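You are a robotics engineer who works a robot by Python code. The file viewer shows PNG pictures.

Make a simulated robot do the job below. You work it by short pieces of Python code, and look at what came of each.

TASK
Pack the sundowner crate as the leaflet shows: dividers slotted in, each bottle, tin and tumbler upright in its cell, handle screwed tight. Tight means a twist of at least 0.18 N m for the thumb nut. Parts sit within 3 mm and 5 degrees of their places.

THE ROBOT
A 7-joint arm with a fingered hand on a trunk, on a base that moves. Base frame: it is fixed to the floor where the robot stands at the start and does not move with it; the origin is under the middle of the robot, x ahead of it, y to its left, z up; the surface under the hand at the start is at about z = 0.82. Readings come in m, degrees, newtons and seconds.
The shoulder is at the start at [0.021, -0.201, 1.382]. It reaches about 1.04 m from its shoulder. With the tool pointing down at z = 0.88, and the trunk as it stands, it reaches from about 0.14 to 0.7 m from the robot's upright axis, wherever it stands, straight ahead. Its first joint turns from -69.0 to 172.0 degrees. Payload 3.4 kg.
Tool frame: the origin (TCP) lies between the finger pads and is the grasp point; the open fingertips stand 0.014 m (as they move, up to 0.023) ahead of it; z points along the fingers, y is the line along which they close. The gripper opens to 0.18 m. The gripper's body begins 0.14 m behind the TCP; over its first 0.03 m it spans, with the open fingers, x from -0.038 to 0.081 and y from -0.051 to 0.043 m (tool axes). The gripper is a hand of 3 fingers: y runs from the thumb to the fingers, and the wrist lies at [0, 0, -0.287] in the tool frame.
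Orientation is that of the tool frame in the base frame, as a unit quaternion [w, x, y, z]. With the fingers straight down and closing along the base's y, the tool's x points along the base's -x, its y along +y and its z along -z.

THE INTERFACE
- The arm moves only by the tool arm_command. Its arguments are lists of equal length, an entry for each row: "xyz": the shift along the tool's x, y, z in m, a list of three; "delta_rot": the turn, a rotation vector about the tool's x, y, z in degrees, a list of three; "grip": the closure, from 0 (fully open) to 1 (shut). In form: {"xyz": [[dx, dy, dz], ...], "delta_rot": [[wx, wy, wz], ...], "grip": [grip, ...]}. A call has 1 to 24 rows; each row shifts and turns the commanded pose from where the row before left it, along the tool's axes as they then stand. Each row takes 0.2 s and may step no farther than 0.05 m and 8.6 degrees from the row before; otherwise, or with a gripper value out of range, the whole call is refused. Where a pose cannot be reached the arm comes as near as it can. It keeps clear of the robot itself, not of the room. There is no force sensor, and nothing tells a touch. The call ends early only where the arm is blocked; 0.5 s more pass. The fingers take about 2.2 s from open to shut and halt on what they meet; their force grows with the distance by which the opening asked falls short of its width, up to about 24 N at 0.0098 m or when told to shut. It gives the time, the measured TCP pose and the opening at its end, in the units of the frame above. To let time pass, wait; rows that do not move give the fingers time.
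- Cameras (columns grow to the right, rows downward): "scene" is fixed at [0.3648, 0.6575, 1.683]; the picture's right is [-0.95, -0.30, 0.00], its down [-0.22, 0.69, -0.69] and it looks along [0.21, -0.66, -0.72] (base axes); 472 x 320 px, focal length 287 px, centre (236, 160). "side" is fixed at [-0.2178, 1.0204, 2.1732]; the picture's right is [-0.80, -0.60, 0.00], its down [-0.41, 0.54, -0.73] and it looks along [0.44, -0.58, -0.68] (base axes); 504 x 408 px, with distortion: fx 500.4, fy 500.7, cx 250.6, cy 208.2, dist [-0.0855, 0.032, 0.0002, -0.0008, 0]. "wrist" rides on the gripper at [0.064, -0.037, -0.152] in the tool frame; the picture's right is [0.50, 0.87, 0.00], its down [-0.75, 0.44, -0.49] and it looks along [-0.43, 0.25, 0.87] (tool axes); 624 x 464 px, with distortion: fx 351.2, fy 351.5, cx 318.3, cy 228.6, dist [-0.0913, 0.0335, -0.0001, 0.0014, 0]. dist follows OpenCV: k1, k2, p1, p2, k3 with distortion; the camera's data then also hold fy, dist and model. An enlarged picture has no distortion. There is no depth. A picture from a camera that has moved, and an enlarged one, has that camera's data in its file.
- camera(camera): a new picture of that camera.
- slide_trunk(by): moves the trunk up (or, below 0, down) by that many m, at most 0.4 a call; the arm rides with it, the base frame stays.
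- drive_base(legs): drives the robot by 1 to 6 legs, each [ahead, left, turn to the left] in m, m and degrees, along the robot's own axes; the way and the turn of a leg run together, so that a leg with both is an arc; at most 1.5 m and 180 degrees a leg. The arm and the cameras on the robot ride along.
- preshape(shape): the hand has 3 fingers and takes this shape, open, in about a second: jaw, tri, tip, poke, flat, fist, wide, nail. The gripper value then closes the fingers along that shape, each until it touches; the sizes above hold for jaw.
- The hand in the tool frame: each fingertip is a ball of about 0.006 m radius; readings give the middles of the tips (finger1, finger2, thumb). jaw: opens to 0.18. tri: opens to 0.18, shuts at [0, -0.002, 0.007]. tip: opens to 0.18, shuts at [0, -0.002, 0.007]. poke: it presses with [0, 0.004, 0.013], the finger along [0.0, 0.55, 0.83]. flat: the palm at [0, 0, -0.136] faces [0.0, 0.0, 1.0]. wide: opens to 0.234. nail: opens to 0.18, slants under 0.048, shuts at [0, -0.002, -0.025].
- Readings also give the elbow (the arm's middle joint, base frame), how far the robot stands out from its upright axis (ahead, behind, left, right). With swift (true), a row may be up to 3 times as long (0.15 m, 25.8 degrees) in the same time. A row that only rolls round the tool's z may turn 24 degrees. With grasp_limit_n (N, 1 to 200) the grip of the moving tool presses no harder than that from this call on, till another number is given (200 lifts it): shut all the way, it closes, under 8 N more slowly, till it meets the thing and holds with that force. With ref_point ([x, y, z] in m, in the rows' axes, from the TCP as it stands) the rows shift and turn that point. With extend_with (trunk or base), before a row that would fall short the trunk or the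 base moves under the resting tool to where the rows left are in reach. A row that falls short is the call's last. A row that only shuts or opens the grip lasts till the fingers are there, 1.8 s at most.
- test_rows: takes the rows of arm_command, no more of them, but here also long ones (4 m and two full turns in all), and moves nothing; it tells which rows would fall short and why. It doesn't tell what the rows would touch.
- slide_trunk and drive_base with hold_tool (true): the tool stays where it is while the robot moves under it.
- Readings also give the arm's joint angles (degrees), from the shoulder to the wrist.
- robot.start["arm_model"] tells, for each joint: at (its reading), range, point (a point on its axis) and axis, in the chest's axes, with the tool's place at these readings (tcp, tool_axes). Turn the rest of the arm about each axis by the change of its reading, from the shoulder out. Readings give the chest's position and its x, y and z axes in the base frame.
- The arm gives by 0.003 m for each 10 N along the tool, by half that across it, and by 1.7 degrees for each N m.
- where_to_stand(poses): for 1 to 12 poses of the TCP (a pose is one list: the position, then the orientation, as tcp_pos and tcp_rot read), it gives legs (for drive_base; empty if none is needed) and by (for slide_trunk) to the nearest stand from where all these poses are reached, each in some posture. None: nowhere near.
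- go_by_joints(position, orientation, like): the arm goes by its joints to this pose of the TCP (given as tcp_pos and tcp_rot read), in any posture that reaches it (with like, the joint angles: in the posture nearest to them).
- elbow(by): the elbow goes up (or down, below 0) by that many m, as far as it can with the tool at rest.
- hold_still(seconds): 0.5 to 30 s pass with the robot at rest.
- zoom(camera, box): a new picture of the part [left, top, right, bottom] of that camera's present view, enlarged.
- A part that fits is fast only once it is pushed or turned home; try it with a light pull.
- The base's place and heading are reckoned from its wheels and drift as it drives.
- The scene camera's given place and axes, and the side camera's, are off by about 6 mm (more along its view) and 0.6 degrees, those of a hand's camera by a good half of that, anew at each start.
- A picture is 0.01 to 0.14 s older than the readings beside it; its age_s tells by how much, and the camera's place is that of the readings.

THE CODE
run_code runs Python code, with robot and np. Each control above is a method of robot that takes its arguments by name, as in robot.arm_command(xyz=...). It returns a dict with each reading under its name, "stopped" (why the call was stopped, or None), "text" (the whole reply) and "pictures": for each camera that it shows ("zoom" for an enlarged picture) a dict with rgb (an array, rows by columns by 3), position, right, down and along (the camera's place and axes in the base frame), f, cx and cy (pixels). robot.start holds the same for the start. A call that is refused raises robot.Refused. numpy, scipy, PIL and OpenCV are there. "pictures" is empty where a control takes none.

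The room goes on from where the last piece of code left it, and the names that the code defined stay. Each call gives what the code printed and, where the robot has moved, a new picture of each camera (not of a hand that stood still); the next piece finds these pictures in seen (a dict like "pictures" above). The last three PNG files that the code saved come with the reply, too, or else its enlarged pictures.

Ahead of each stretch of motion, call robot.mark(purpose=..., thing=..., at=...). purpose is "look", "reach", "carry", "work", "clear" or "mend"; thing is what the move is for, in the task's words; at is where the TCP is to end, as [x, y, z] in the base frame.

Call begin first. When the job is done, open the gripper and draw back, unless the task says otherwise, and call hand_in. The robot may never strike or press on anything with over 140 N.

Request:
begin()

```text
The code runs in /workdir/runs/start0.
time: 0.0
tcp_pos: [0.3904, -0.5609, 1.1706]
tcp_rot: [-0.001, 0.0, 1.0, 0.0]
opening: 0.1799
shape: jaw
fingertips: [[0.0834, 0.0482, 0.0066], [-0.083, 0.048, 0.0074], [0.0, -0.0958, 0.0078]]
joint angles: [61.8, 94.0, -50.6, 114.1, 96.0, -99.5, -68.9]
elbow: [0.0309, -0.5895, 1.399]
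trunk travel left (down, up): [-0.488, 0.055]
robot x, y, heading: [-0.0016, 0.0014, -0.1]
stands out: [0.484, 0.257, 0.239, 0.665]
chest position: [0.0015, -0.0082, 1.3818]
chest axes: [[1.0, 0.0, -0.003], [0.0, 1.0, 0.0064], [0.003, -0.0064, 1.0]]
at 0 s; pictures: scene, wrist, side
```

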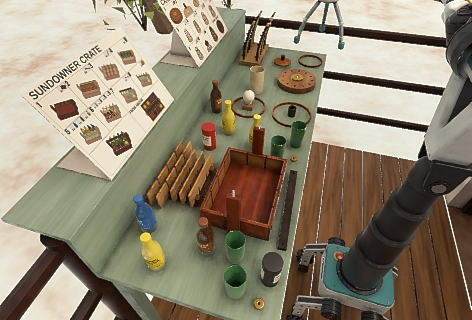

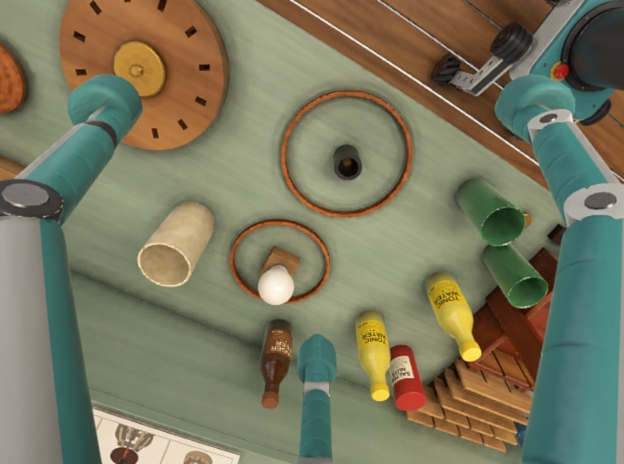

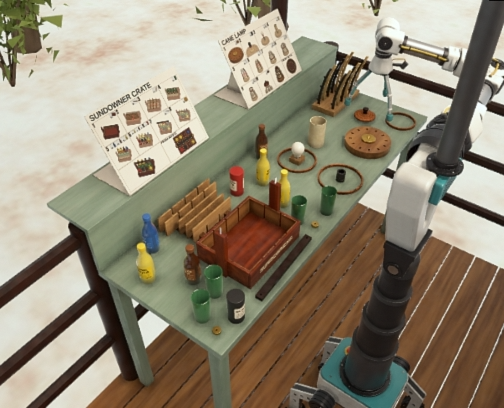

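```python
import json
print({k:(v if k!='pictures' else list(v.keys())) for k,v in robot.start.items() if k!='text'})
from PIL import Image
def save(p,name,scale=1):
    im=Image.fromarray(p['rgb'] if isinstance(p,dict) else p)
    if scale!=1: im=im.resize((int(im.width*scale),int(im.height*scale)),Image.LANCZOS)
    im.save(name)
r=robot.zoom(camera='scene',box=[20,15,180,185])
print(r['text'])
z=r['pictures']['zoom']; print(z['rgb'].shape, {k:v for k,v in z.items() if k!='rgb'})
save(z,'a.png')
r=robot.zoom(camera='side',box=[80,70,215,200])
save(r['pictures']['zoom'],'b.png')
```

```text
{'stopped': None, 'time': 0.0, 'tcp_pos': [0.3904, -0.5609, 1.1706], 'tcp_rot': [-0.001, 0.0, 1.0, 0.0], 'opening': 0.1799, 'shape': 'jaw', 'fingertips': [[0.0834, 0.0482, 0.0066], [-0.083, 0.048, 0.0074], [0.0, -0.0958, 0.0078]], 'joint angles': [61.8, 94.0, -50.6, 114.1, 96.0, -99.5, -68.9], 'elbow': [0.0309, -0.5895, 1.399], 'trunk travel left (down, up)': [-0.488, 0.055], 'robot x, y, heading': [-0.0016, 0.0014, -0.1], 'stands out': [0.484, 0.257, 0.239, 0.665], 'chest position': [0.0015, -0.0082, 1.3818], 'chest axes': [[1.0, 0.0, -0.003], [0.0, 1.0, 0.0064], [0.003, -0.0064, 1.0]], 'pictures': ['scene', 'wrist', 'side'], 'arm_model': {'at': [61.81, 94.03, -50.64, 114.07, 95.99, -99.47, -68.87], 'range': [[-66.0, 170.0], [-23.0, 147.0], [-147.0, 147.0], [2.0, 144.0], [-164.0, 164.0], [-115.0, 115.0], [-172.0, 172.0]], 'point': [[0.0182, -0.1172, 0.0014], [0.0182, -0.1921, 0.0018], [0.011, -0.3072, 0.0064], [0.0257, -0.5776, 0.0233], [0.1412, -0.5668, 0.0456], [0.3872, -0.5421, 0.0859], [0.3874, -0.5429, 0.0309]], 'axis': [[0.0, -1.0, 0.0064], [-0.4713, -0.0056, -0.882], [-0.0621, -0.9973, 0.0395], [-0.1936, 0.0509, 0.9798], [0.9193, 0.3582, 0.1631], [0.361, -0.9325, 0.0133], [0.0034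, -0.0129, -0.9999]], 'slides': [False, False, False, False, False, False, False], 'tcp': [0.3882, -0.5459, -0.2013], 'tool_axes': [[-1.0, -0.0006, -0.0034], [-0.0006, 0.9999, -0.0129], [0.0034, -0.0129, -0.9999]]}}
1.88 times; it has an f, cx and cy of its own
(320, 472, 3) {'position': array([0.3648, 0.6575, 1.683 ]), 'right': array([-0.9538, -0.3004,  0.    ]), 'down': array([-0.2177,  0.6913, -0.689 ]), 'along': array([ 0.207 , -0.6572, -0.7248]), 'f': 539.7, 'cx': 444.2, 'cy': 272.9, 'age_s': 0.03}
at 0 s; pictures: a.png, b.png
```

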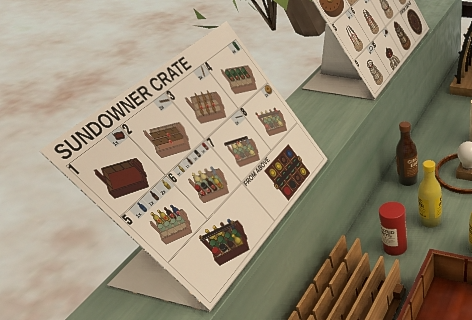

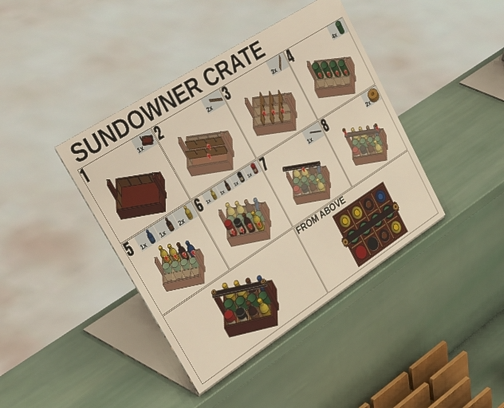

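```python
def zoom(cam,box,name=None,scale=1):
    r=robot.zoom(camera=cam,box=[float(b) for b in box])
    z=r['pictures']['zoom']
    if name: save(z,name,scale)
    return z
zoom('side',[95,100,150,145],'a.png',2)
zoom('side',[140,78,195,123],'b.png',2)
zoom('side',[158,115,212,160],'c.png',2)
```

```text
at 0 s; pictures: a.png, b.png, c.png
```

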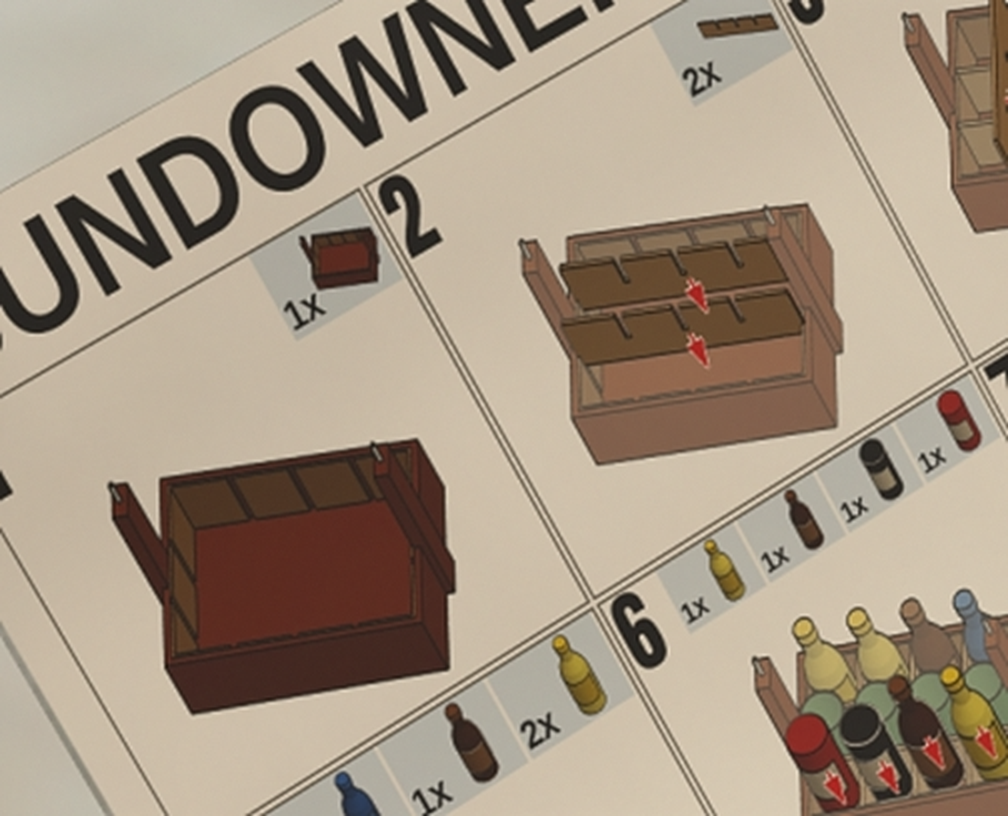

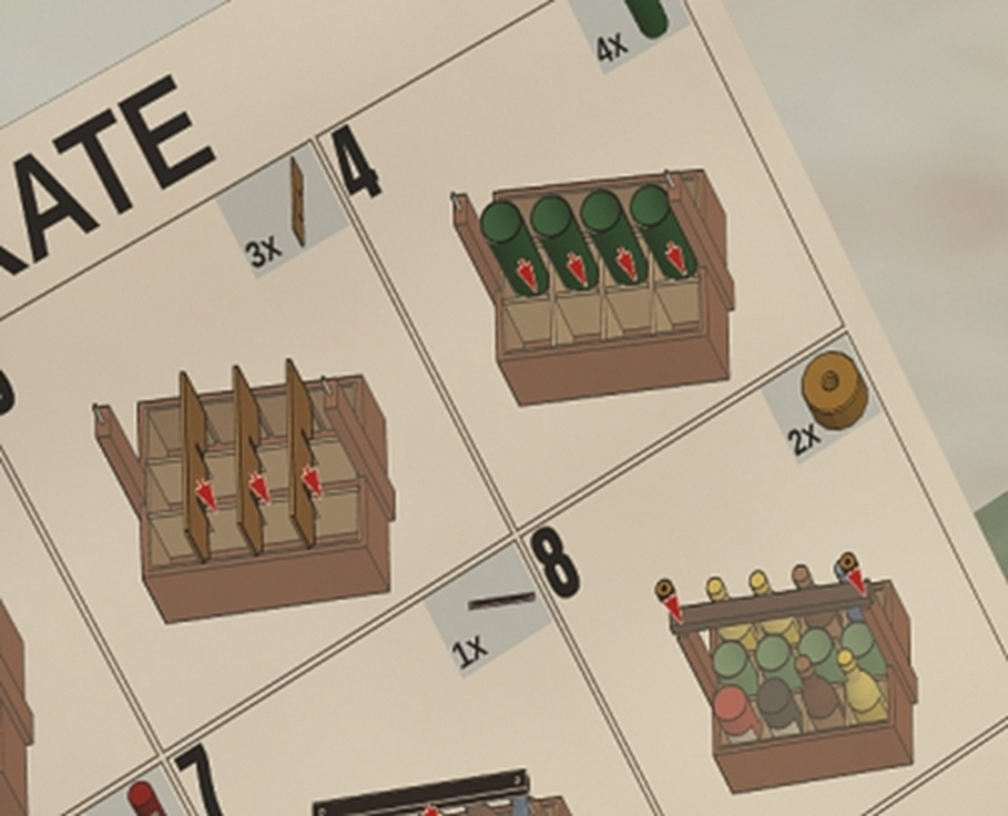

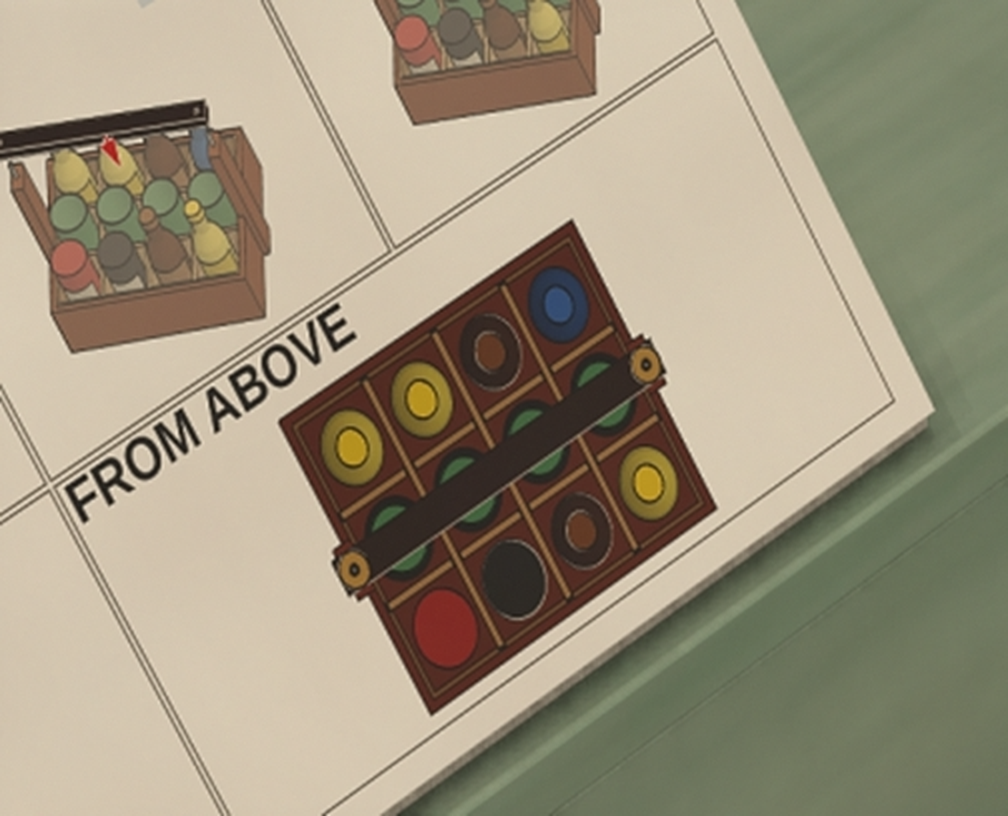

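```python
zoom('side',[105,125,160,170],'a.png',2)
zoom('side',[125,145,165,180],'b.png',2)
zoom('side',[130,160,330,345],'c.png',2)
```

```text
at 0 s; pictures: a.png, b.png, c.png
```

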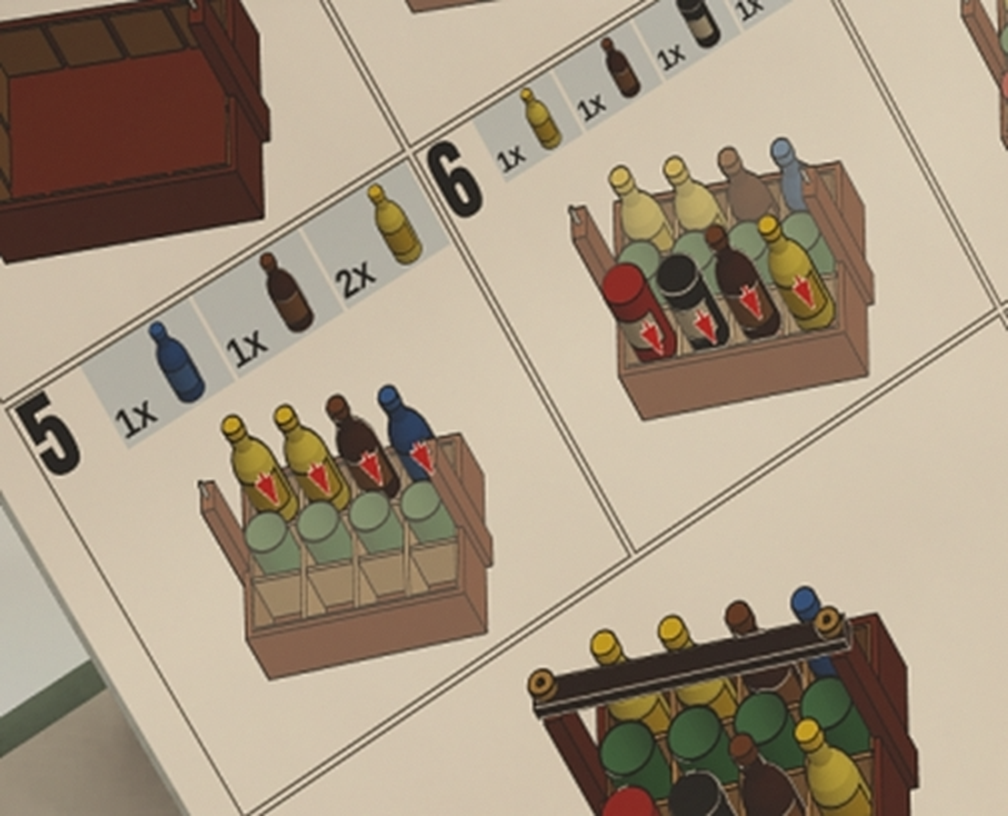

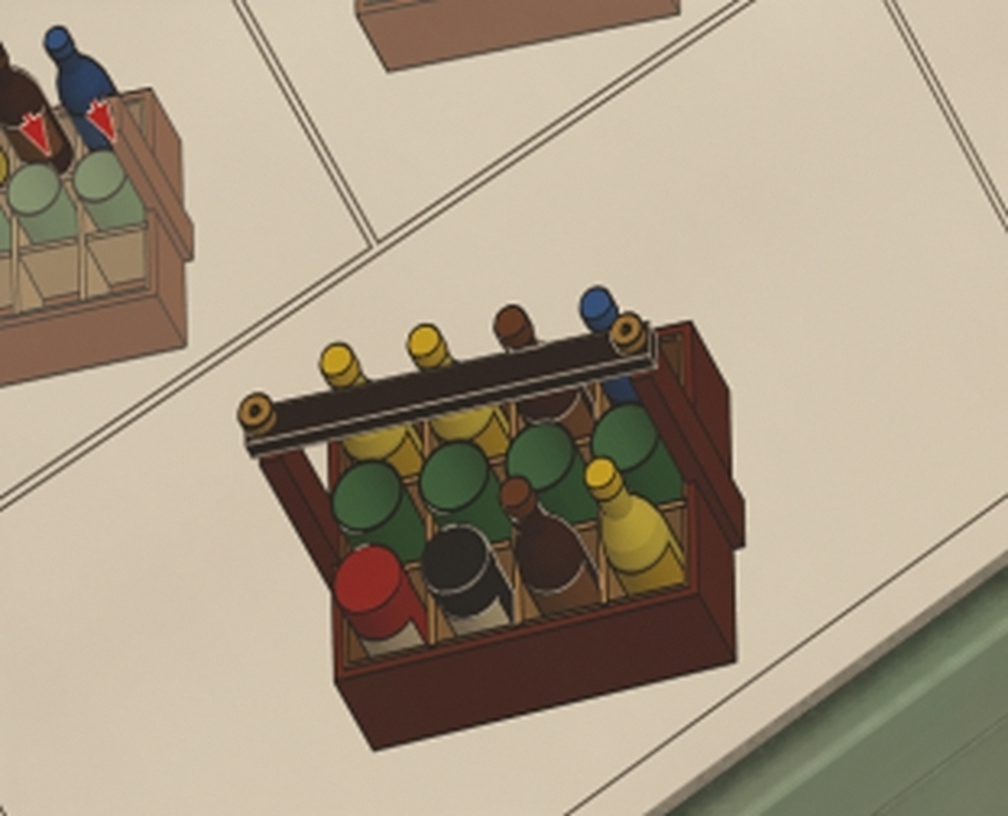

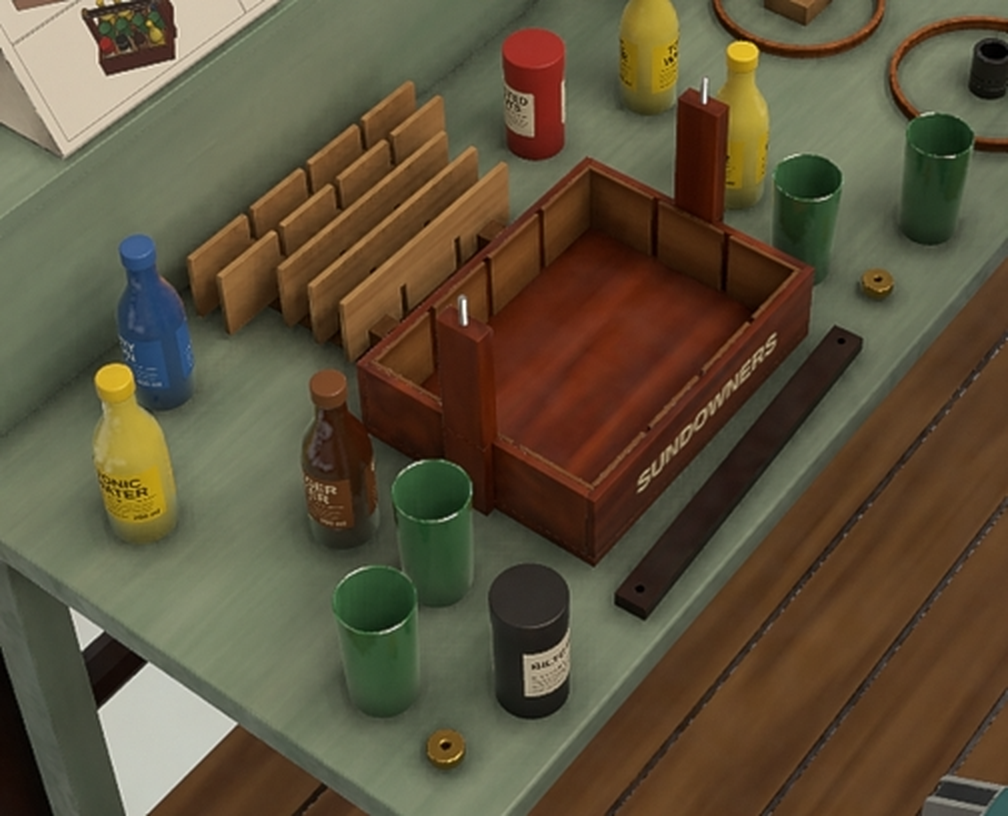

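```python
import cv2, pickle
from scipy.spatial.transform import Rotation as Rot
from scipy.optimize import least_squares
zs=zoom('scene',[120,90,330,320],'a.png',2.5)
zw=zoom('scene',[130,130,270,225],'b.png',2.5)
zx=zoom('side',[150,170,250,251],'c.png',2)
for k,p in robot.start['pictures'].items(): print(k,{a:b for a,b in p.items() if a!='rgb'})
print({a:b for a,b in zx.items() if a!='rgb'})
```

```text
scene {'position': array([0.3648, 0.6575, 1.683 ]), 'right': array([-0.9538, -0.3004,  0.    ]), 'down': array([-0.2177,  0.6913, -0.689 ]), 'along': array([ 0.207 , -0.6572, -0.7248]), 'f': 286.7, 'cx': 236.0, 'cy': 160.0, 'age_s': 0.03}
wrist {'position': array([ 0.3279, -0.5981,  1.3232]), 'right': array([-0.5017,  0.8651,  0.0009]), 'down': array([0.7532, 0.4363, 0.4923]), 'along': array([ 0.4255,  0.2475, -0.8705]), 'f': 351.2, 'cx': 318.3, 'cy': 228.6, 'fy': 351.5, 'dist': array([-0.0913,  0.0335, -0.0001,  0.0014,  0.    ]), 'model': 'radial', 'age_s': 0.037}
side {'position': array([-0.2178,  1.0204,  2.1732]), 'right': array([-0.7983, -0.6023,  0.    ]), 'down': array([-0.4109,  0.5446, -0.7311]), 'along': array([ 0.4403, -0.5836, -0.6823]), 'f': 500.4, 'cx': 250.6, 'cy': 208.2, 'fy': 500.7, 'dist': array([-0.0855,  0.032 ,  0.0002, -0.0008,  0.    ]), 'model': 'radial', 'age_s': 0.033}
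{'position': array([-0.2178,  1.0204,  2.1732]), 'right': array([-0.7983, -0.6023,  0.    ]), 'down': array([-0.4109,  0.5446, -0.7311]), 'along': array([ 0.4403, -0.5836, -0.6823]), 'f': 2511.9, 'cx': 506.8, 'cy': 192.5, 'age_s': 0.033}
at 0 s; pictures: a.png, b.png, c.png
```

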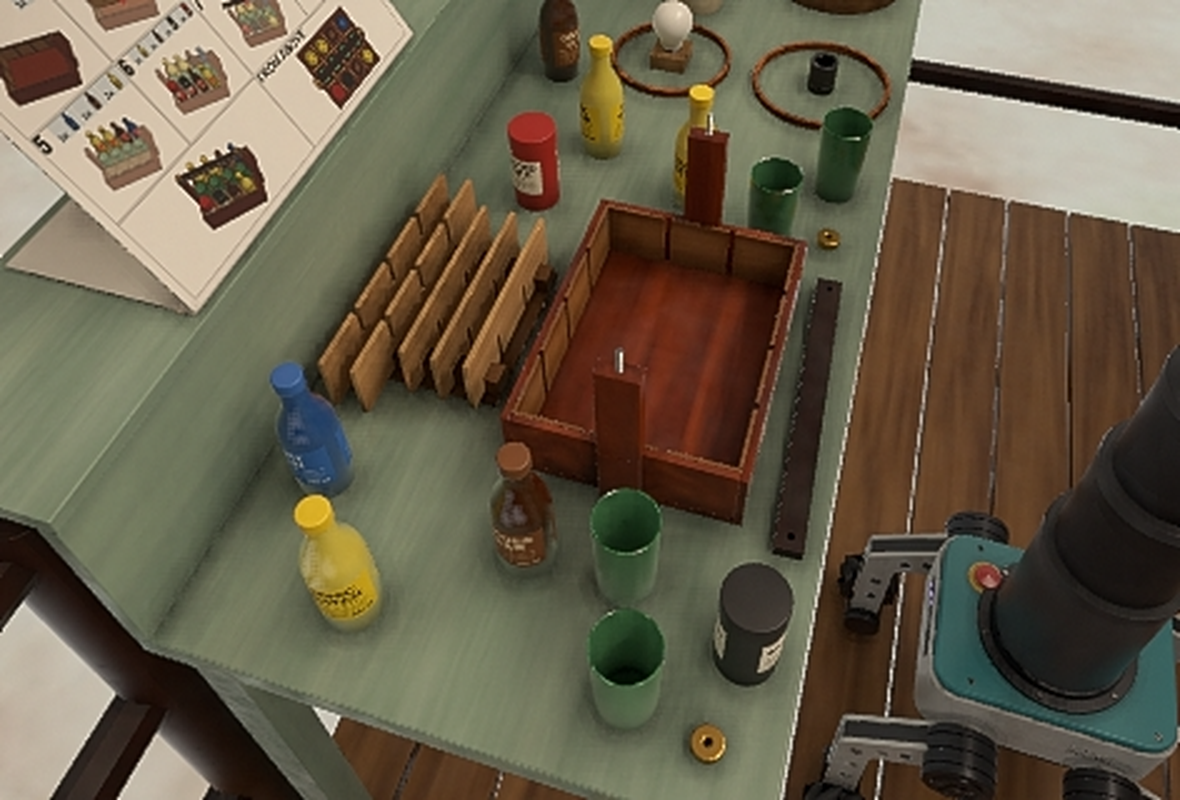

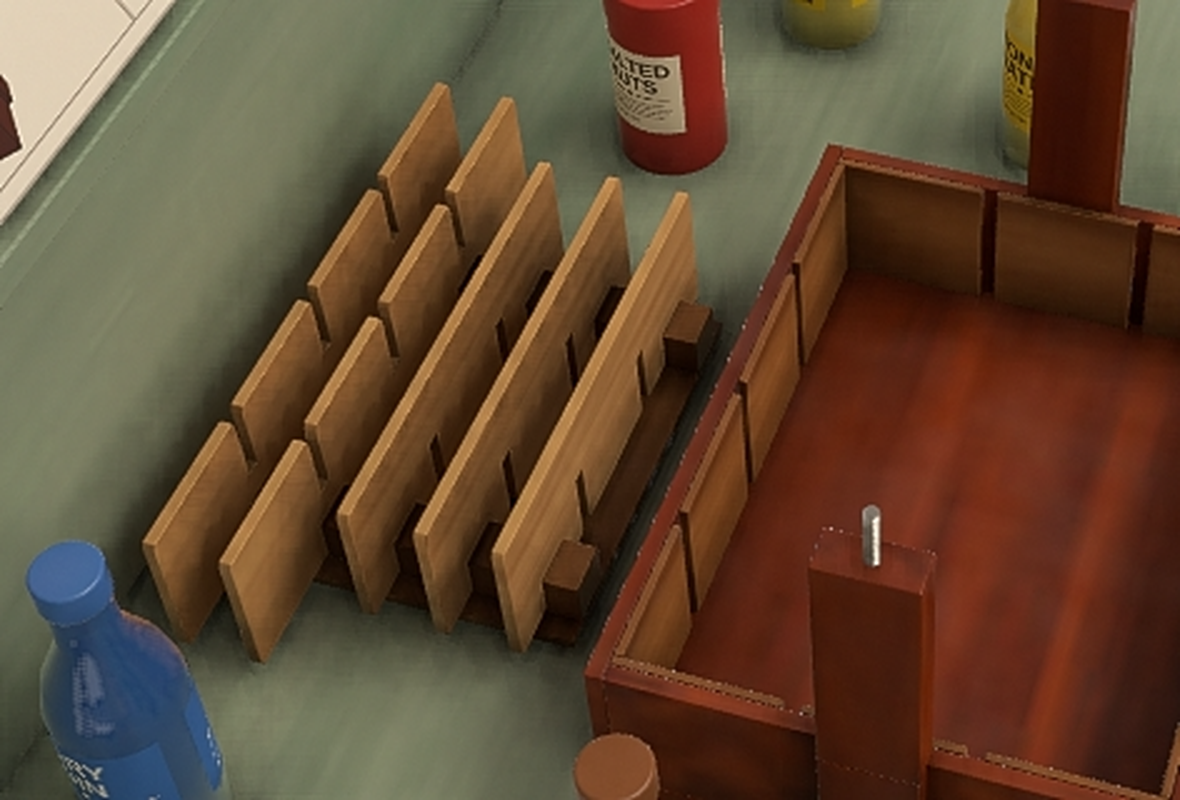

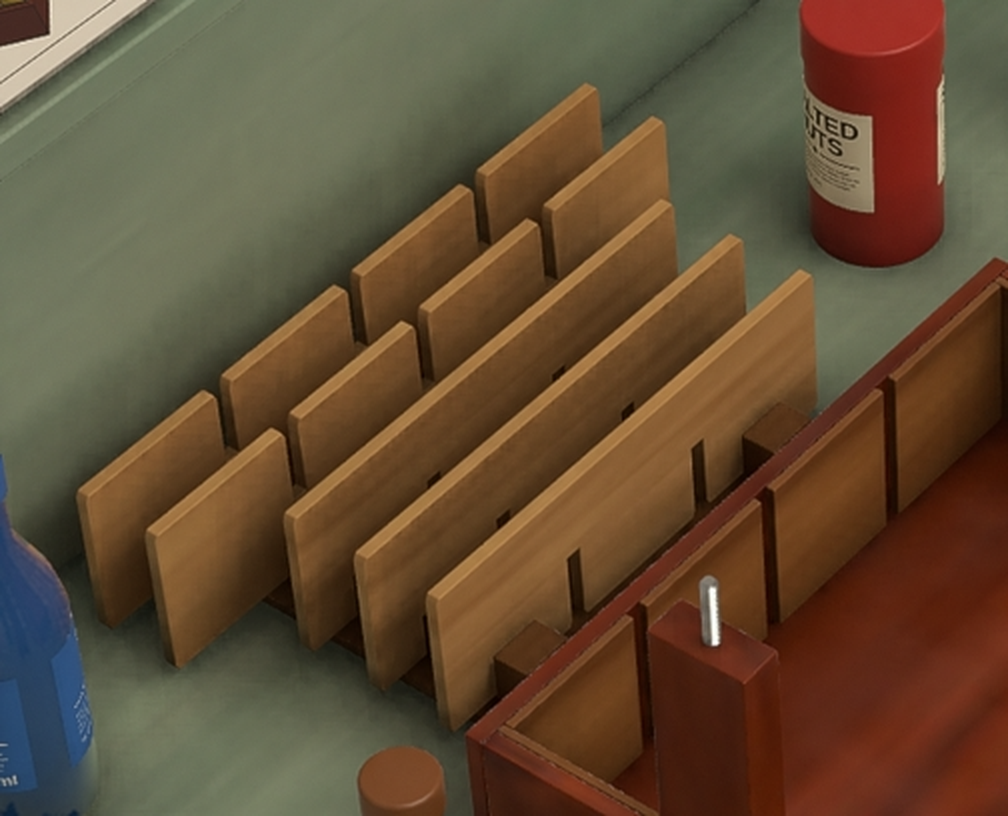

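```python
src = r'''
import numpy as np, cv2, pickle
from PIL import Image, ImageDraw
from scipy.spatial.transform import Rotation as Rot
from scipy.optimize import least_squares
from scipy import ndimage as ndi
def Rof(v):
    R=np.array([v['right'],v['down'],v['along']],float).T
    U,S,Vt=np.linalg.svd(R); return U@Vt
def proj(v,P,pose=None):
    R,c = (Rof(v),np.array(v['position'])) if pose is None else pose
    q=(np.atleast_2d(P)-c)@R
    x=q[:,0]/q[:,2]; y=q[:,1]/q[:,2]
    if v.get('dist') is not None:
        k1,k2,p1,p2,k3=v['dist']; r2=x*x+y*y; s=1+k1*r2+k2*r2*r2+k3*r2**3
        x,y=x*s+2*p1*x*y+p2*(r2+2*x*x), y*s+p1*(r2+2*y*y)+2*p2*x*y
    return np.c_[v['f']*x+v['cx'], v.get('fy',v['f'])*y+v['cy']]
def ray(v,uv,pose=None):
    R,c = (Rof(v),np.array(v['position'])) if pose is None else pose
    x=(uv[0]-v['cx'])/v['f']; y=(uv[1]-v['cy'])/v.get('fy',v['f'])
    if v.get('dist') is not None:
        x,y=cv2.undistortPoints(np.array([[[x,y]]],float),np.eye(3),np.array(v['dist'],float))[0,0]
    d=R@np.array([x,y,1.]); return c,d/np.linalg.norm(d)
def onz(v,uv,z,pose=None):
    c,d=ray(v,uv,pose); return c+d*(z-c[2])/d[2]
def tri(rays):
    A=np.zeros((3,3)); b=np.zeros(3)
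    for c,d in rays:
        M=np.eye(3)-np.outer(d,d); A+=M; b+=M@c
    P=np.linalg.solve(A,b)
    return P,[float(np.linalg.norm(np.cross(P-c,d))) for c,d in rays]
def q2R(q): return Rot.from_quat([q[1],q[2],q[3],q[0]]).as_matrix()
def R2q(R):
    q=Rot.from_matrix(R).as_quat(); return [q[3],q[0],q[1],q[2]]
def Rz(a): return Rot.from_euler('z',a,degrees=True).as_matrix()
def Rx(a): return Rot.from_euler('x',a,degrees=True).as_matrix()
def Ry(a): return Rot.from_euler('y',a,degrees=True).as_matrix()
'''
open('lib1.py','w').write(src); exec(src)
np.set_printoptions(precision=4,suppress=True,linewidth=150)
SIZE={'scene':(472,320),'side':(504,408),'wrist':(624,464)}
BASE={k:{a:b for a,b in p.items() if a!='rgb'} for k,p in robot.start['pictures'].items()}
def mosaic(cam,box,k=6):
    W,H=SIZE[cam]; w,h=W/k,H/k
    l,t,r,b=box
    nx=max(1,int(np.ceil((r-l-w)/(w*0.85)))+1); ny=max(1,int(np.ceil((b-t-h)/(h*0.85)))+1)
    xs=np.linspace(l,r-w,nx) if nx>1 else [np.clip((l+r-w)/2,0,W-w)]
    ys=np.linspace(t,b-h,ny) if ny>1 else [np.clip((t+b-h)/2,0,H-h)]
    zs=[zoom(cam,[x,y,x+w,y+h]) for y in ys for x in xs]
    f=BASE[cam]['f']*k
    x0=min(-z['cx']/z['f'] for z in zs); x1=max((W-z['cx'])/z['f'] for z in zs)
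    y0=min(-z['cy']/z['f'] for z in zs); y1=max((H-z['cy'])/z['f'] for z in zs)
    cx,cy=round(-x0*f),round(-y0*f); Wo,Ho=int((x1-x0)*f),int((y1-y0)*f)
    acc=np.zeros((Ho,Wo,3),np.float32); ws=np.zeros((Ho,Wo),np.float32)
    wt=np.outer(np.minimum(np.arange(H)+1,H-np.arange(H)).clip(0,30),np.minimum(np.arange(W)+1,W-np.arange(W)).clip(0,30)).astype(np.float32)
    for z in zs:
        s=f/z['f']
        M=np.array([[s,0,cx-0.5+s*(0.5-z['cx'])],[0,s,cy-0.5+s*(0.5-z['cy'])]])
        a=cv2.warpAffine(z['rgb'].astype(np.float32),M,(Wo,Ho),flags=cv2.INTER_CUBIC,borderMode=cv2.BORDER_REPLICATE)
        m=cv2.warpAffine(wt,M,(Wo,Ho),flags=cv2.INTER_LINEAR)
        acc+=a*m[...,None]; ws+=m
    out=(acc/np.maximum(ws,1e-6)[...,None]).clip(0,255).astype(np.uint8)
    z=zs[0]
    return dict(rgb=out,position=z['position'],right=z['right'],down=z['down'],along=z['along'],f=f,cx=cx,cy=cy,cam=cam)
S0=mosaic('scene',[125,0,360,320])
D0=mosaic('side',[125,10,430,350])
W0=mosaic('wrist',[0,0,624,464],3)
print(S0['rgb'].shape,D0['rgb'].shape,W0['rgb'].shape)
pickle.dump((S0,D0,W0),open('m0.pkl','wb'))
zoom('side',[345,15,445,135],'a.png',2)
zoom('scene',[280,0,360,60],'b.png',2)
save(W0,'c.png',0.6)
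```

```text
(1920, 1410, 3) (2083, 1876, 3) (1492, 2005, 3)
at 0 s; pictures: a.png, b.png, c.png
```

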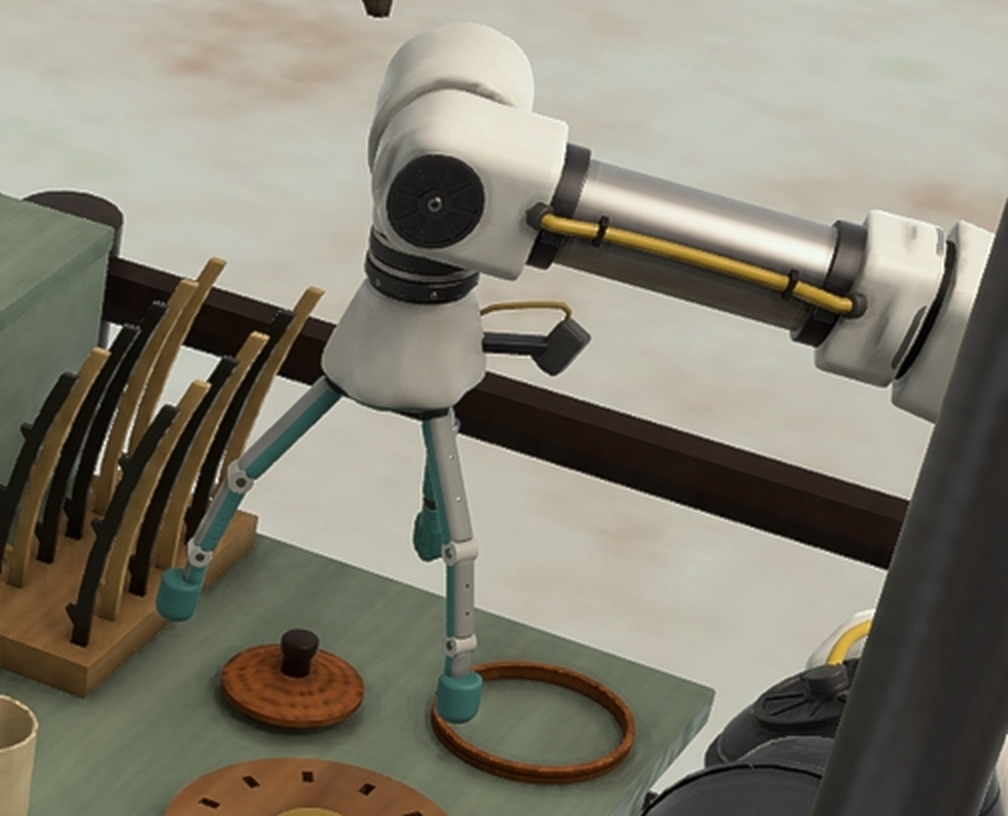

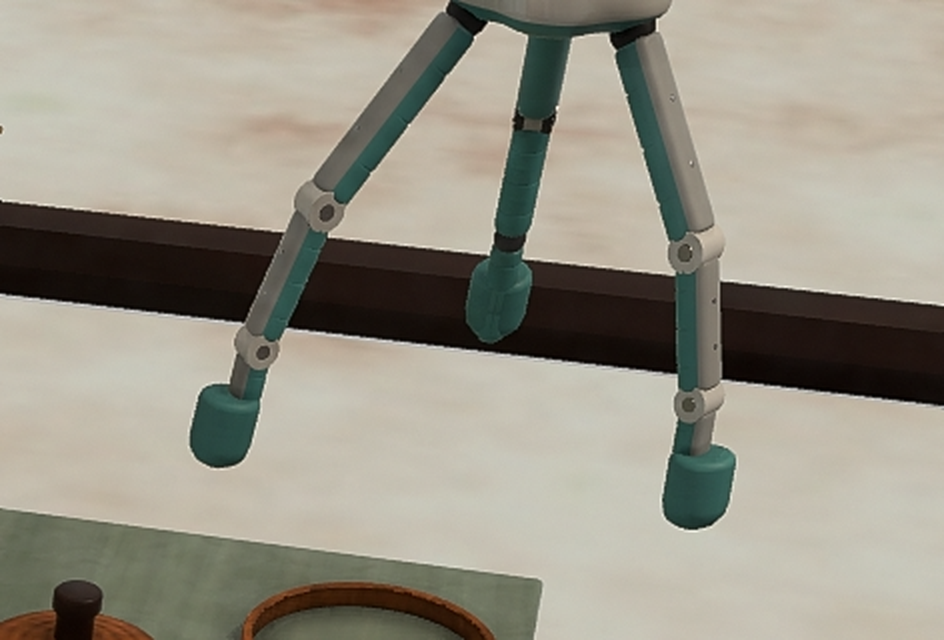

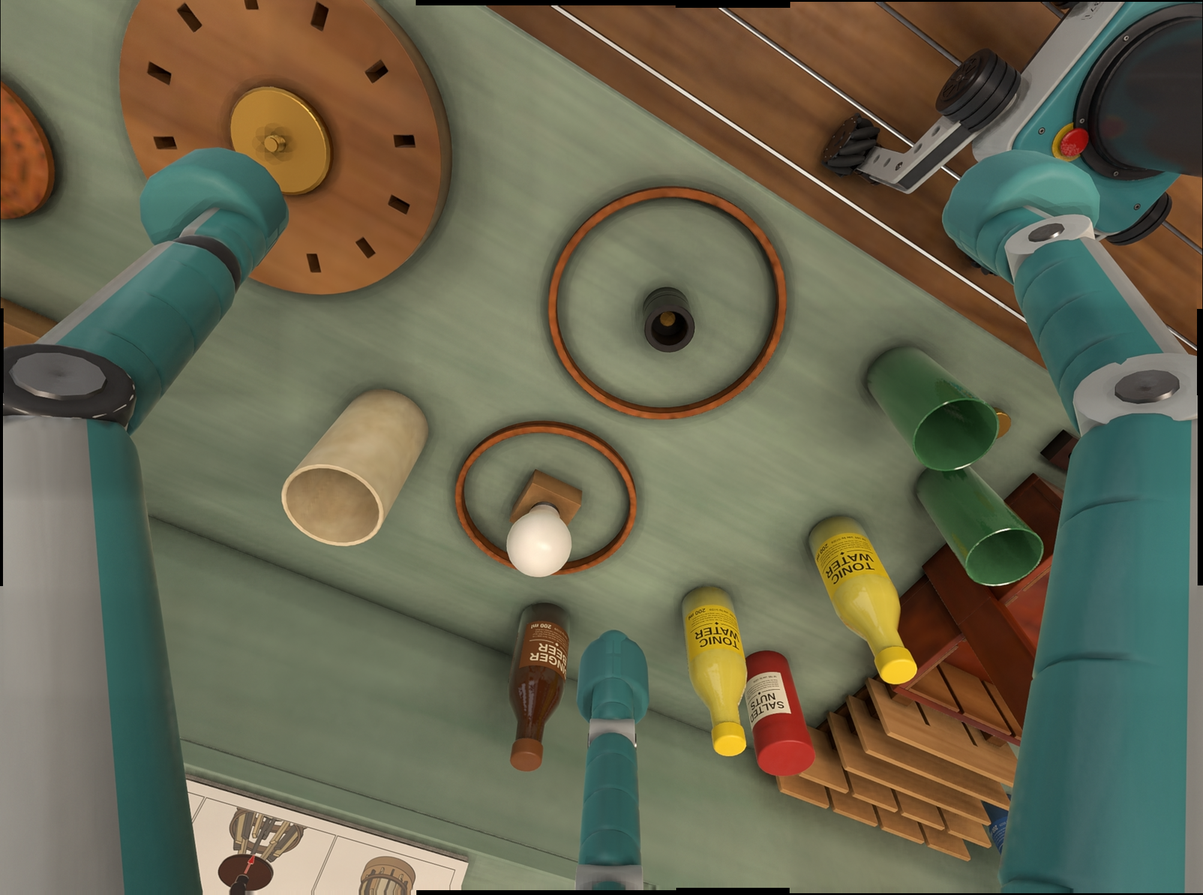

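```python
def view(v,box=None,scale=None,name='a.png',pts=None,lines=None,grid=50,pose=None,gamma=1.0,maxw=1100,ret=False):
    im=v['rgb']; H,W=im.shape[:2]
    if box is None: box=[0,0,W,H]
    l,t,r,b=[int(round(x)) for x in box]
    if scale is None: scale=min(maxw/(r-l),maxw*0.9/(b-t))
    M=np.array([[scale,0,-l*scale+0.5*scale-0.5],[0,scale,-t*scale+0.5*scale-0.5]])
    o=cv2.warpAffine(im,M,(int((r-l)*scale),int((b-t)*scale)),flags=cv2.INTER_CUBIC if scale>=1 else cv2.INTER_AREA)
    if gamma!=1: o=(255*(o/255.)**gamma).astype(np.uint8)
    o=np.ascontiguousarray(o)
    T=lambda uv:((np.atleast_2d(uv)-[l,t])*scale-0.5)
    I=lambda p:(int(round(p[0]*16)),int(round(p[1]*16)))
    if grid:
        for x in range((l//grid+1)*grid,r,grid):
            X=int((x-l)*scale); cv2.line(o,(X,0),(X,8),(255,255,0),1); cv2.putText(o,str(x),(X-14,20),0,0.4,(255,255,0),1,cv2.LINE_AA)
            for y in range((t//grid+1)*grid,b,grid):
                Y=int((y-t)*scale); cv2.drawMarker(o,(X,Y),(255,255,255),cv2.MARKER_CROSS,5,1)
        for y in range((t//grid+1)*grid,b,grid):
            Y=int((y-t)*scale); cv2.line(o,(0,Y),(8,Y),(255,255,0),1); cv2.putText(o,str(y),(10,Y+4),0,0.4,(255,255,0),1,cv2.LINE_AA)
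    if lines is not None:
        for L in lines:
            col=(0,255,255)
            if isinstance(L,tuple): L,col=L
            q=T(proj(v,np.array(L),pose))
            if np.abs(q).max()>1e5: continue
            for a,c in zip(q[:-1],q[1:]): cv2.line(o,I(a),I(c),col,1,cv2.LINE_AA,4)
    if pts is not None:
        for p in T(proj(v,np.array(pts),pose)):
            if np.abs(p).max()<1e5: cv2.circle(o,I(p),3*16,(255,0,255),1,cv2.LINE_AA,4)
    if ret: return o
    Image.fromarray(o).save(name)
def tile(ims,name,cols=2):
    h=max(i.shape[0] for i in ims); w=max(i.shape[1] for i in ims)
    rows=(len(ims)+cols-1)//cols
    o=np.zeros((rows*h,cols*w,3),np.uint8)
    for k,i in enumerate(ims): o[(k//cols)*h:(k//cols)*h+i.shape[0],(k%cols)*w:(k%cols)*w+i.shape[1]]=i
    Image.fromarray(o).save(name)
st=robot.start
Rt=q2R(st['tcp_rot']); pt=np.array(st['tcp_pos'])
tips=pt+np.array(st['fingertips'])@Rt.T
print(tips)
ims=[]
for v in (S0,D0,W0):
    for p in tips:
        u=proj(v,p)[0]; dist=(p-v['position'])@v['along']; h=0.03*v['f']/dist
        ims.append(view(v,[u[0]-h,u[1]-h,u[0]+h,u[1]+h],scale=360/(2*h),pts=[p],lines=[[p,p+[0,0,0.02]],[p-[0.01,0,0],p+[0.01,0,0]],[p-[0,0.01,0],p+[0,0.01,0]]],grid=0,ret=True))
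tile(ims,'a.png',3)
```

```text
[[ 0.307  -0.5127  1.1642]
 [ 0.4734 -0.5129  1.163 ]
 [ 0.3904 -0.6567  1.1628]]
at 0 s; pictures: a.png
```

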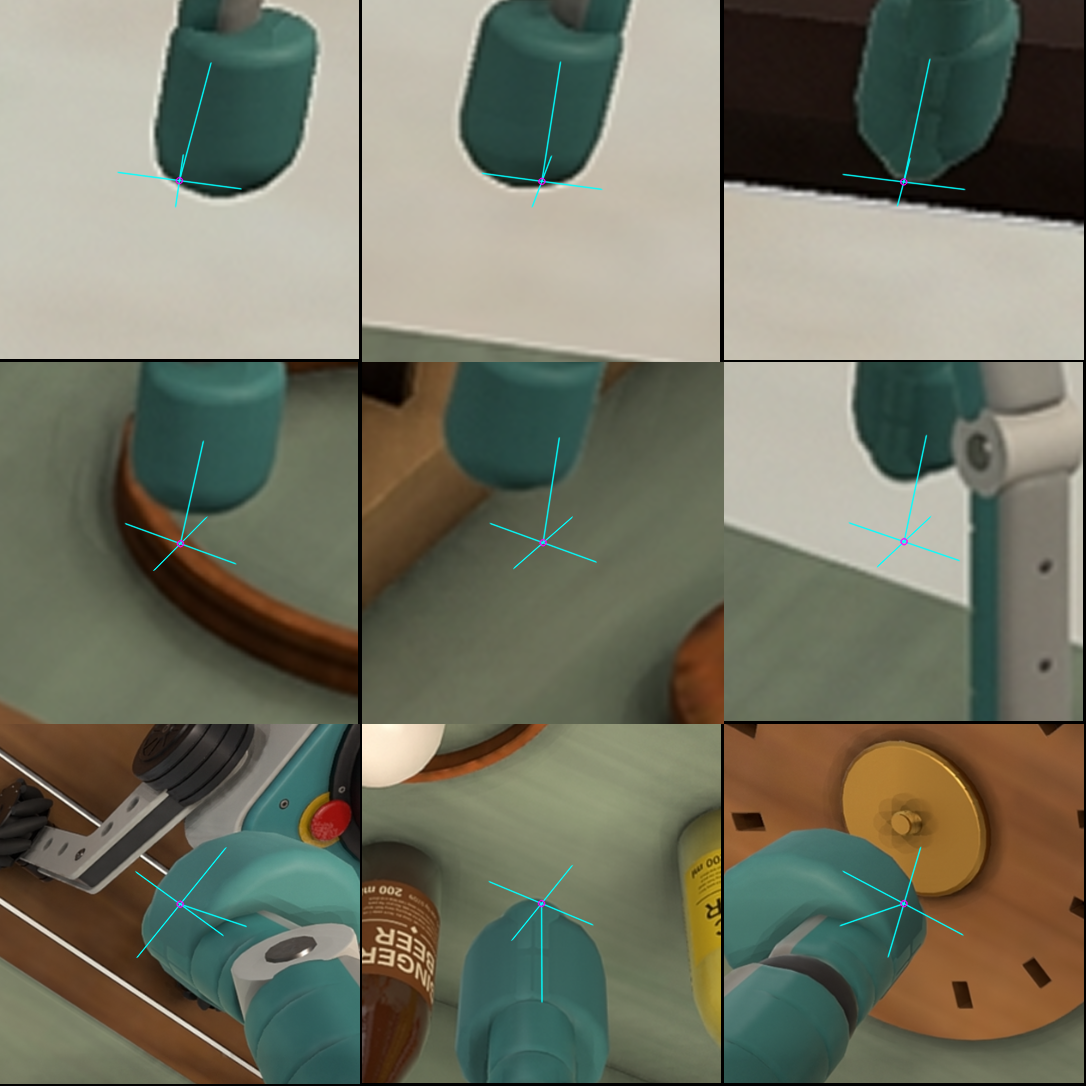

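```python
c=np.array([0.45,0.0,0.87])
print(proj(S0,c),proj(D0,c))
view(S0,[400,780,1100,1530],name='a.png',gamma=0.75)
view(D0,[400,960,1120,1700],name='b.png',gamma=0.75)
```

```text
[[ 858.4894 1104.1775]] [[ 907.518  1423.9294]]
at 0 s; pictures: a.png, b.png
```

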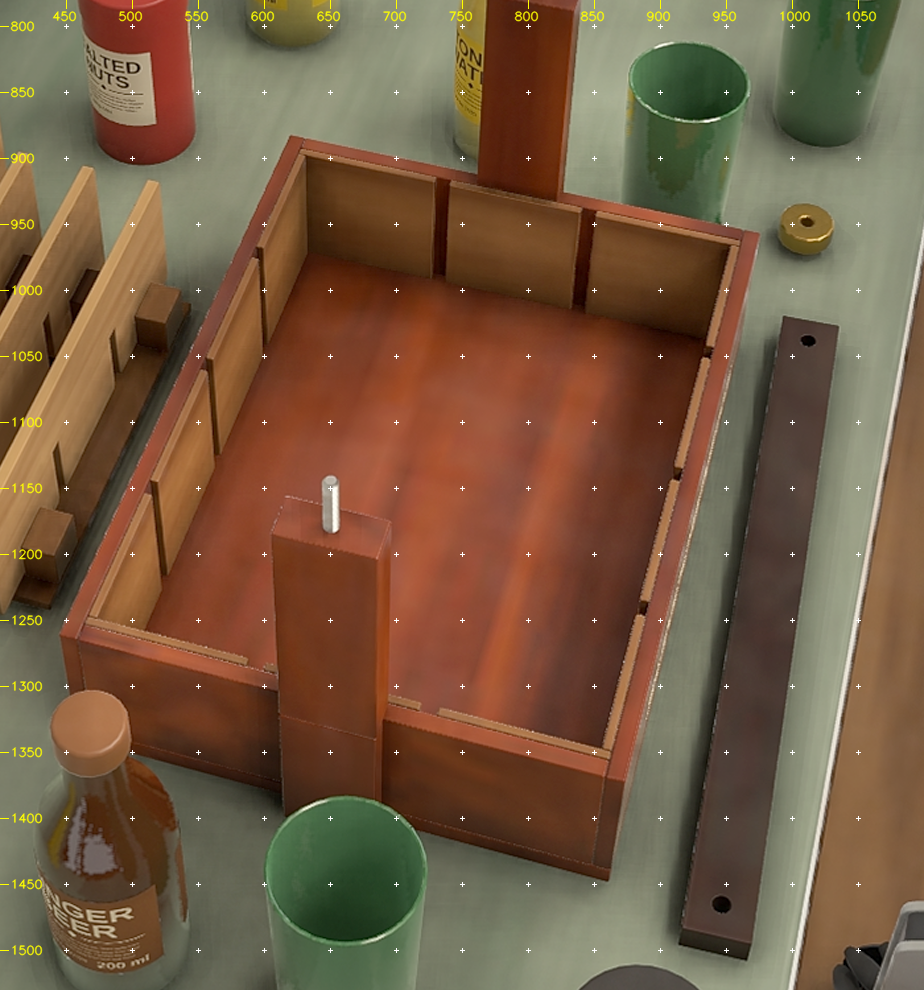

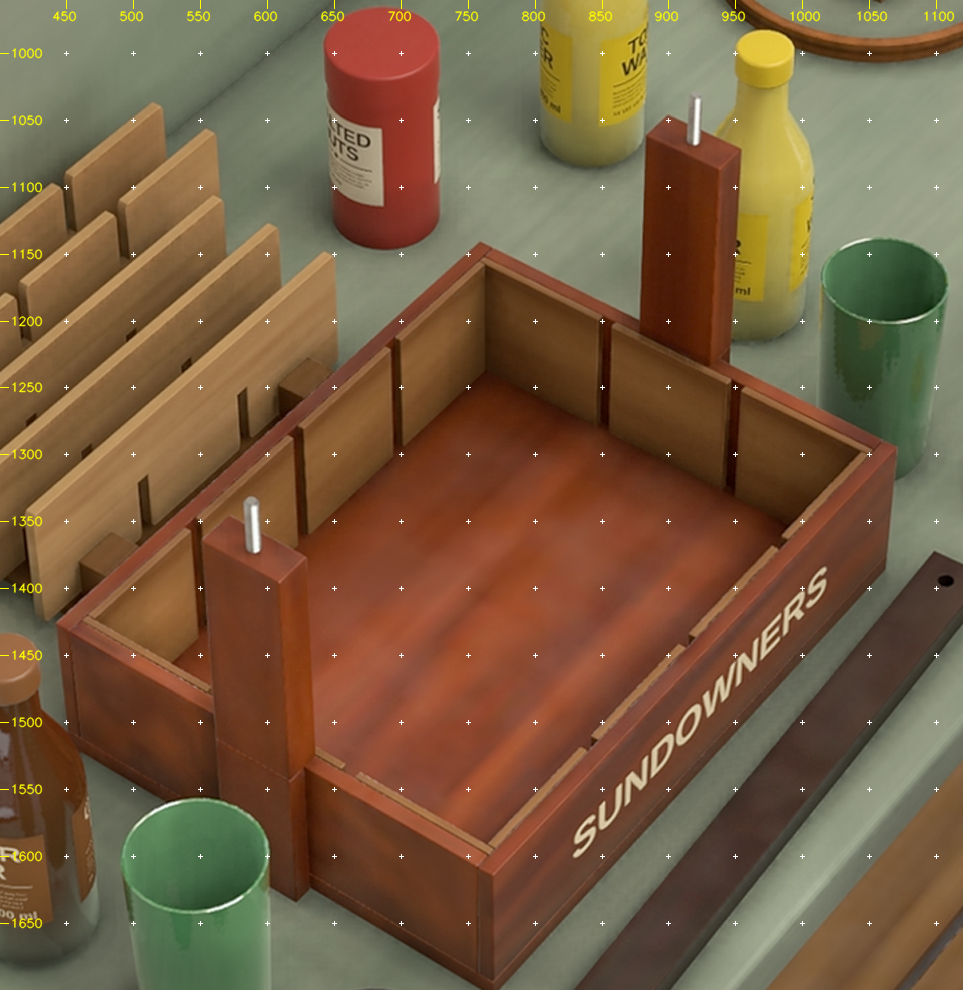

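```python
view(S0,[300,330,1200,1000],scale=1.25,name='a.png',gamma=0.75)
view(D0,[600,580,1500,1430],scale=1.25,name='b.png',gamma=0.75)
view(W0,[800,280,2000,1480],scale=0.9,name='c.png',gamma=0.75,grid=100)
```

```text
at 0 s; pictures: a.png, b.png, c.png
```

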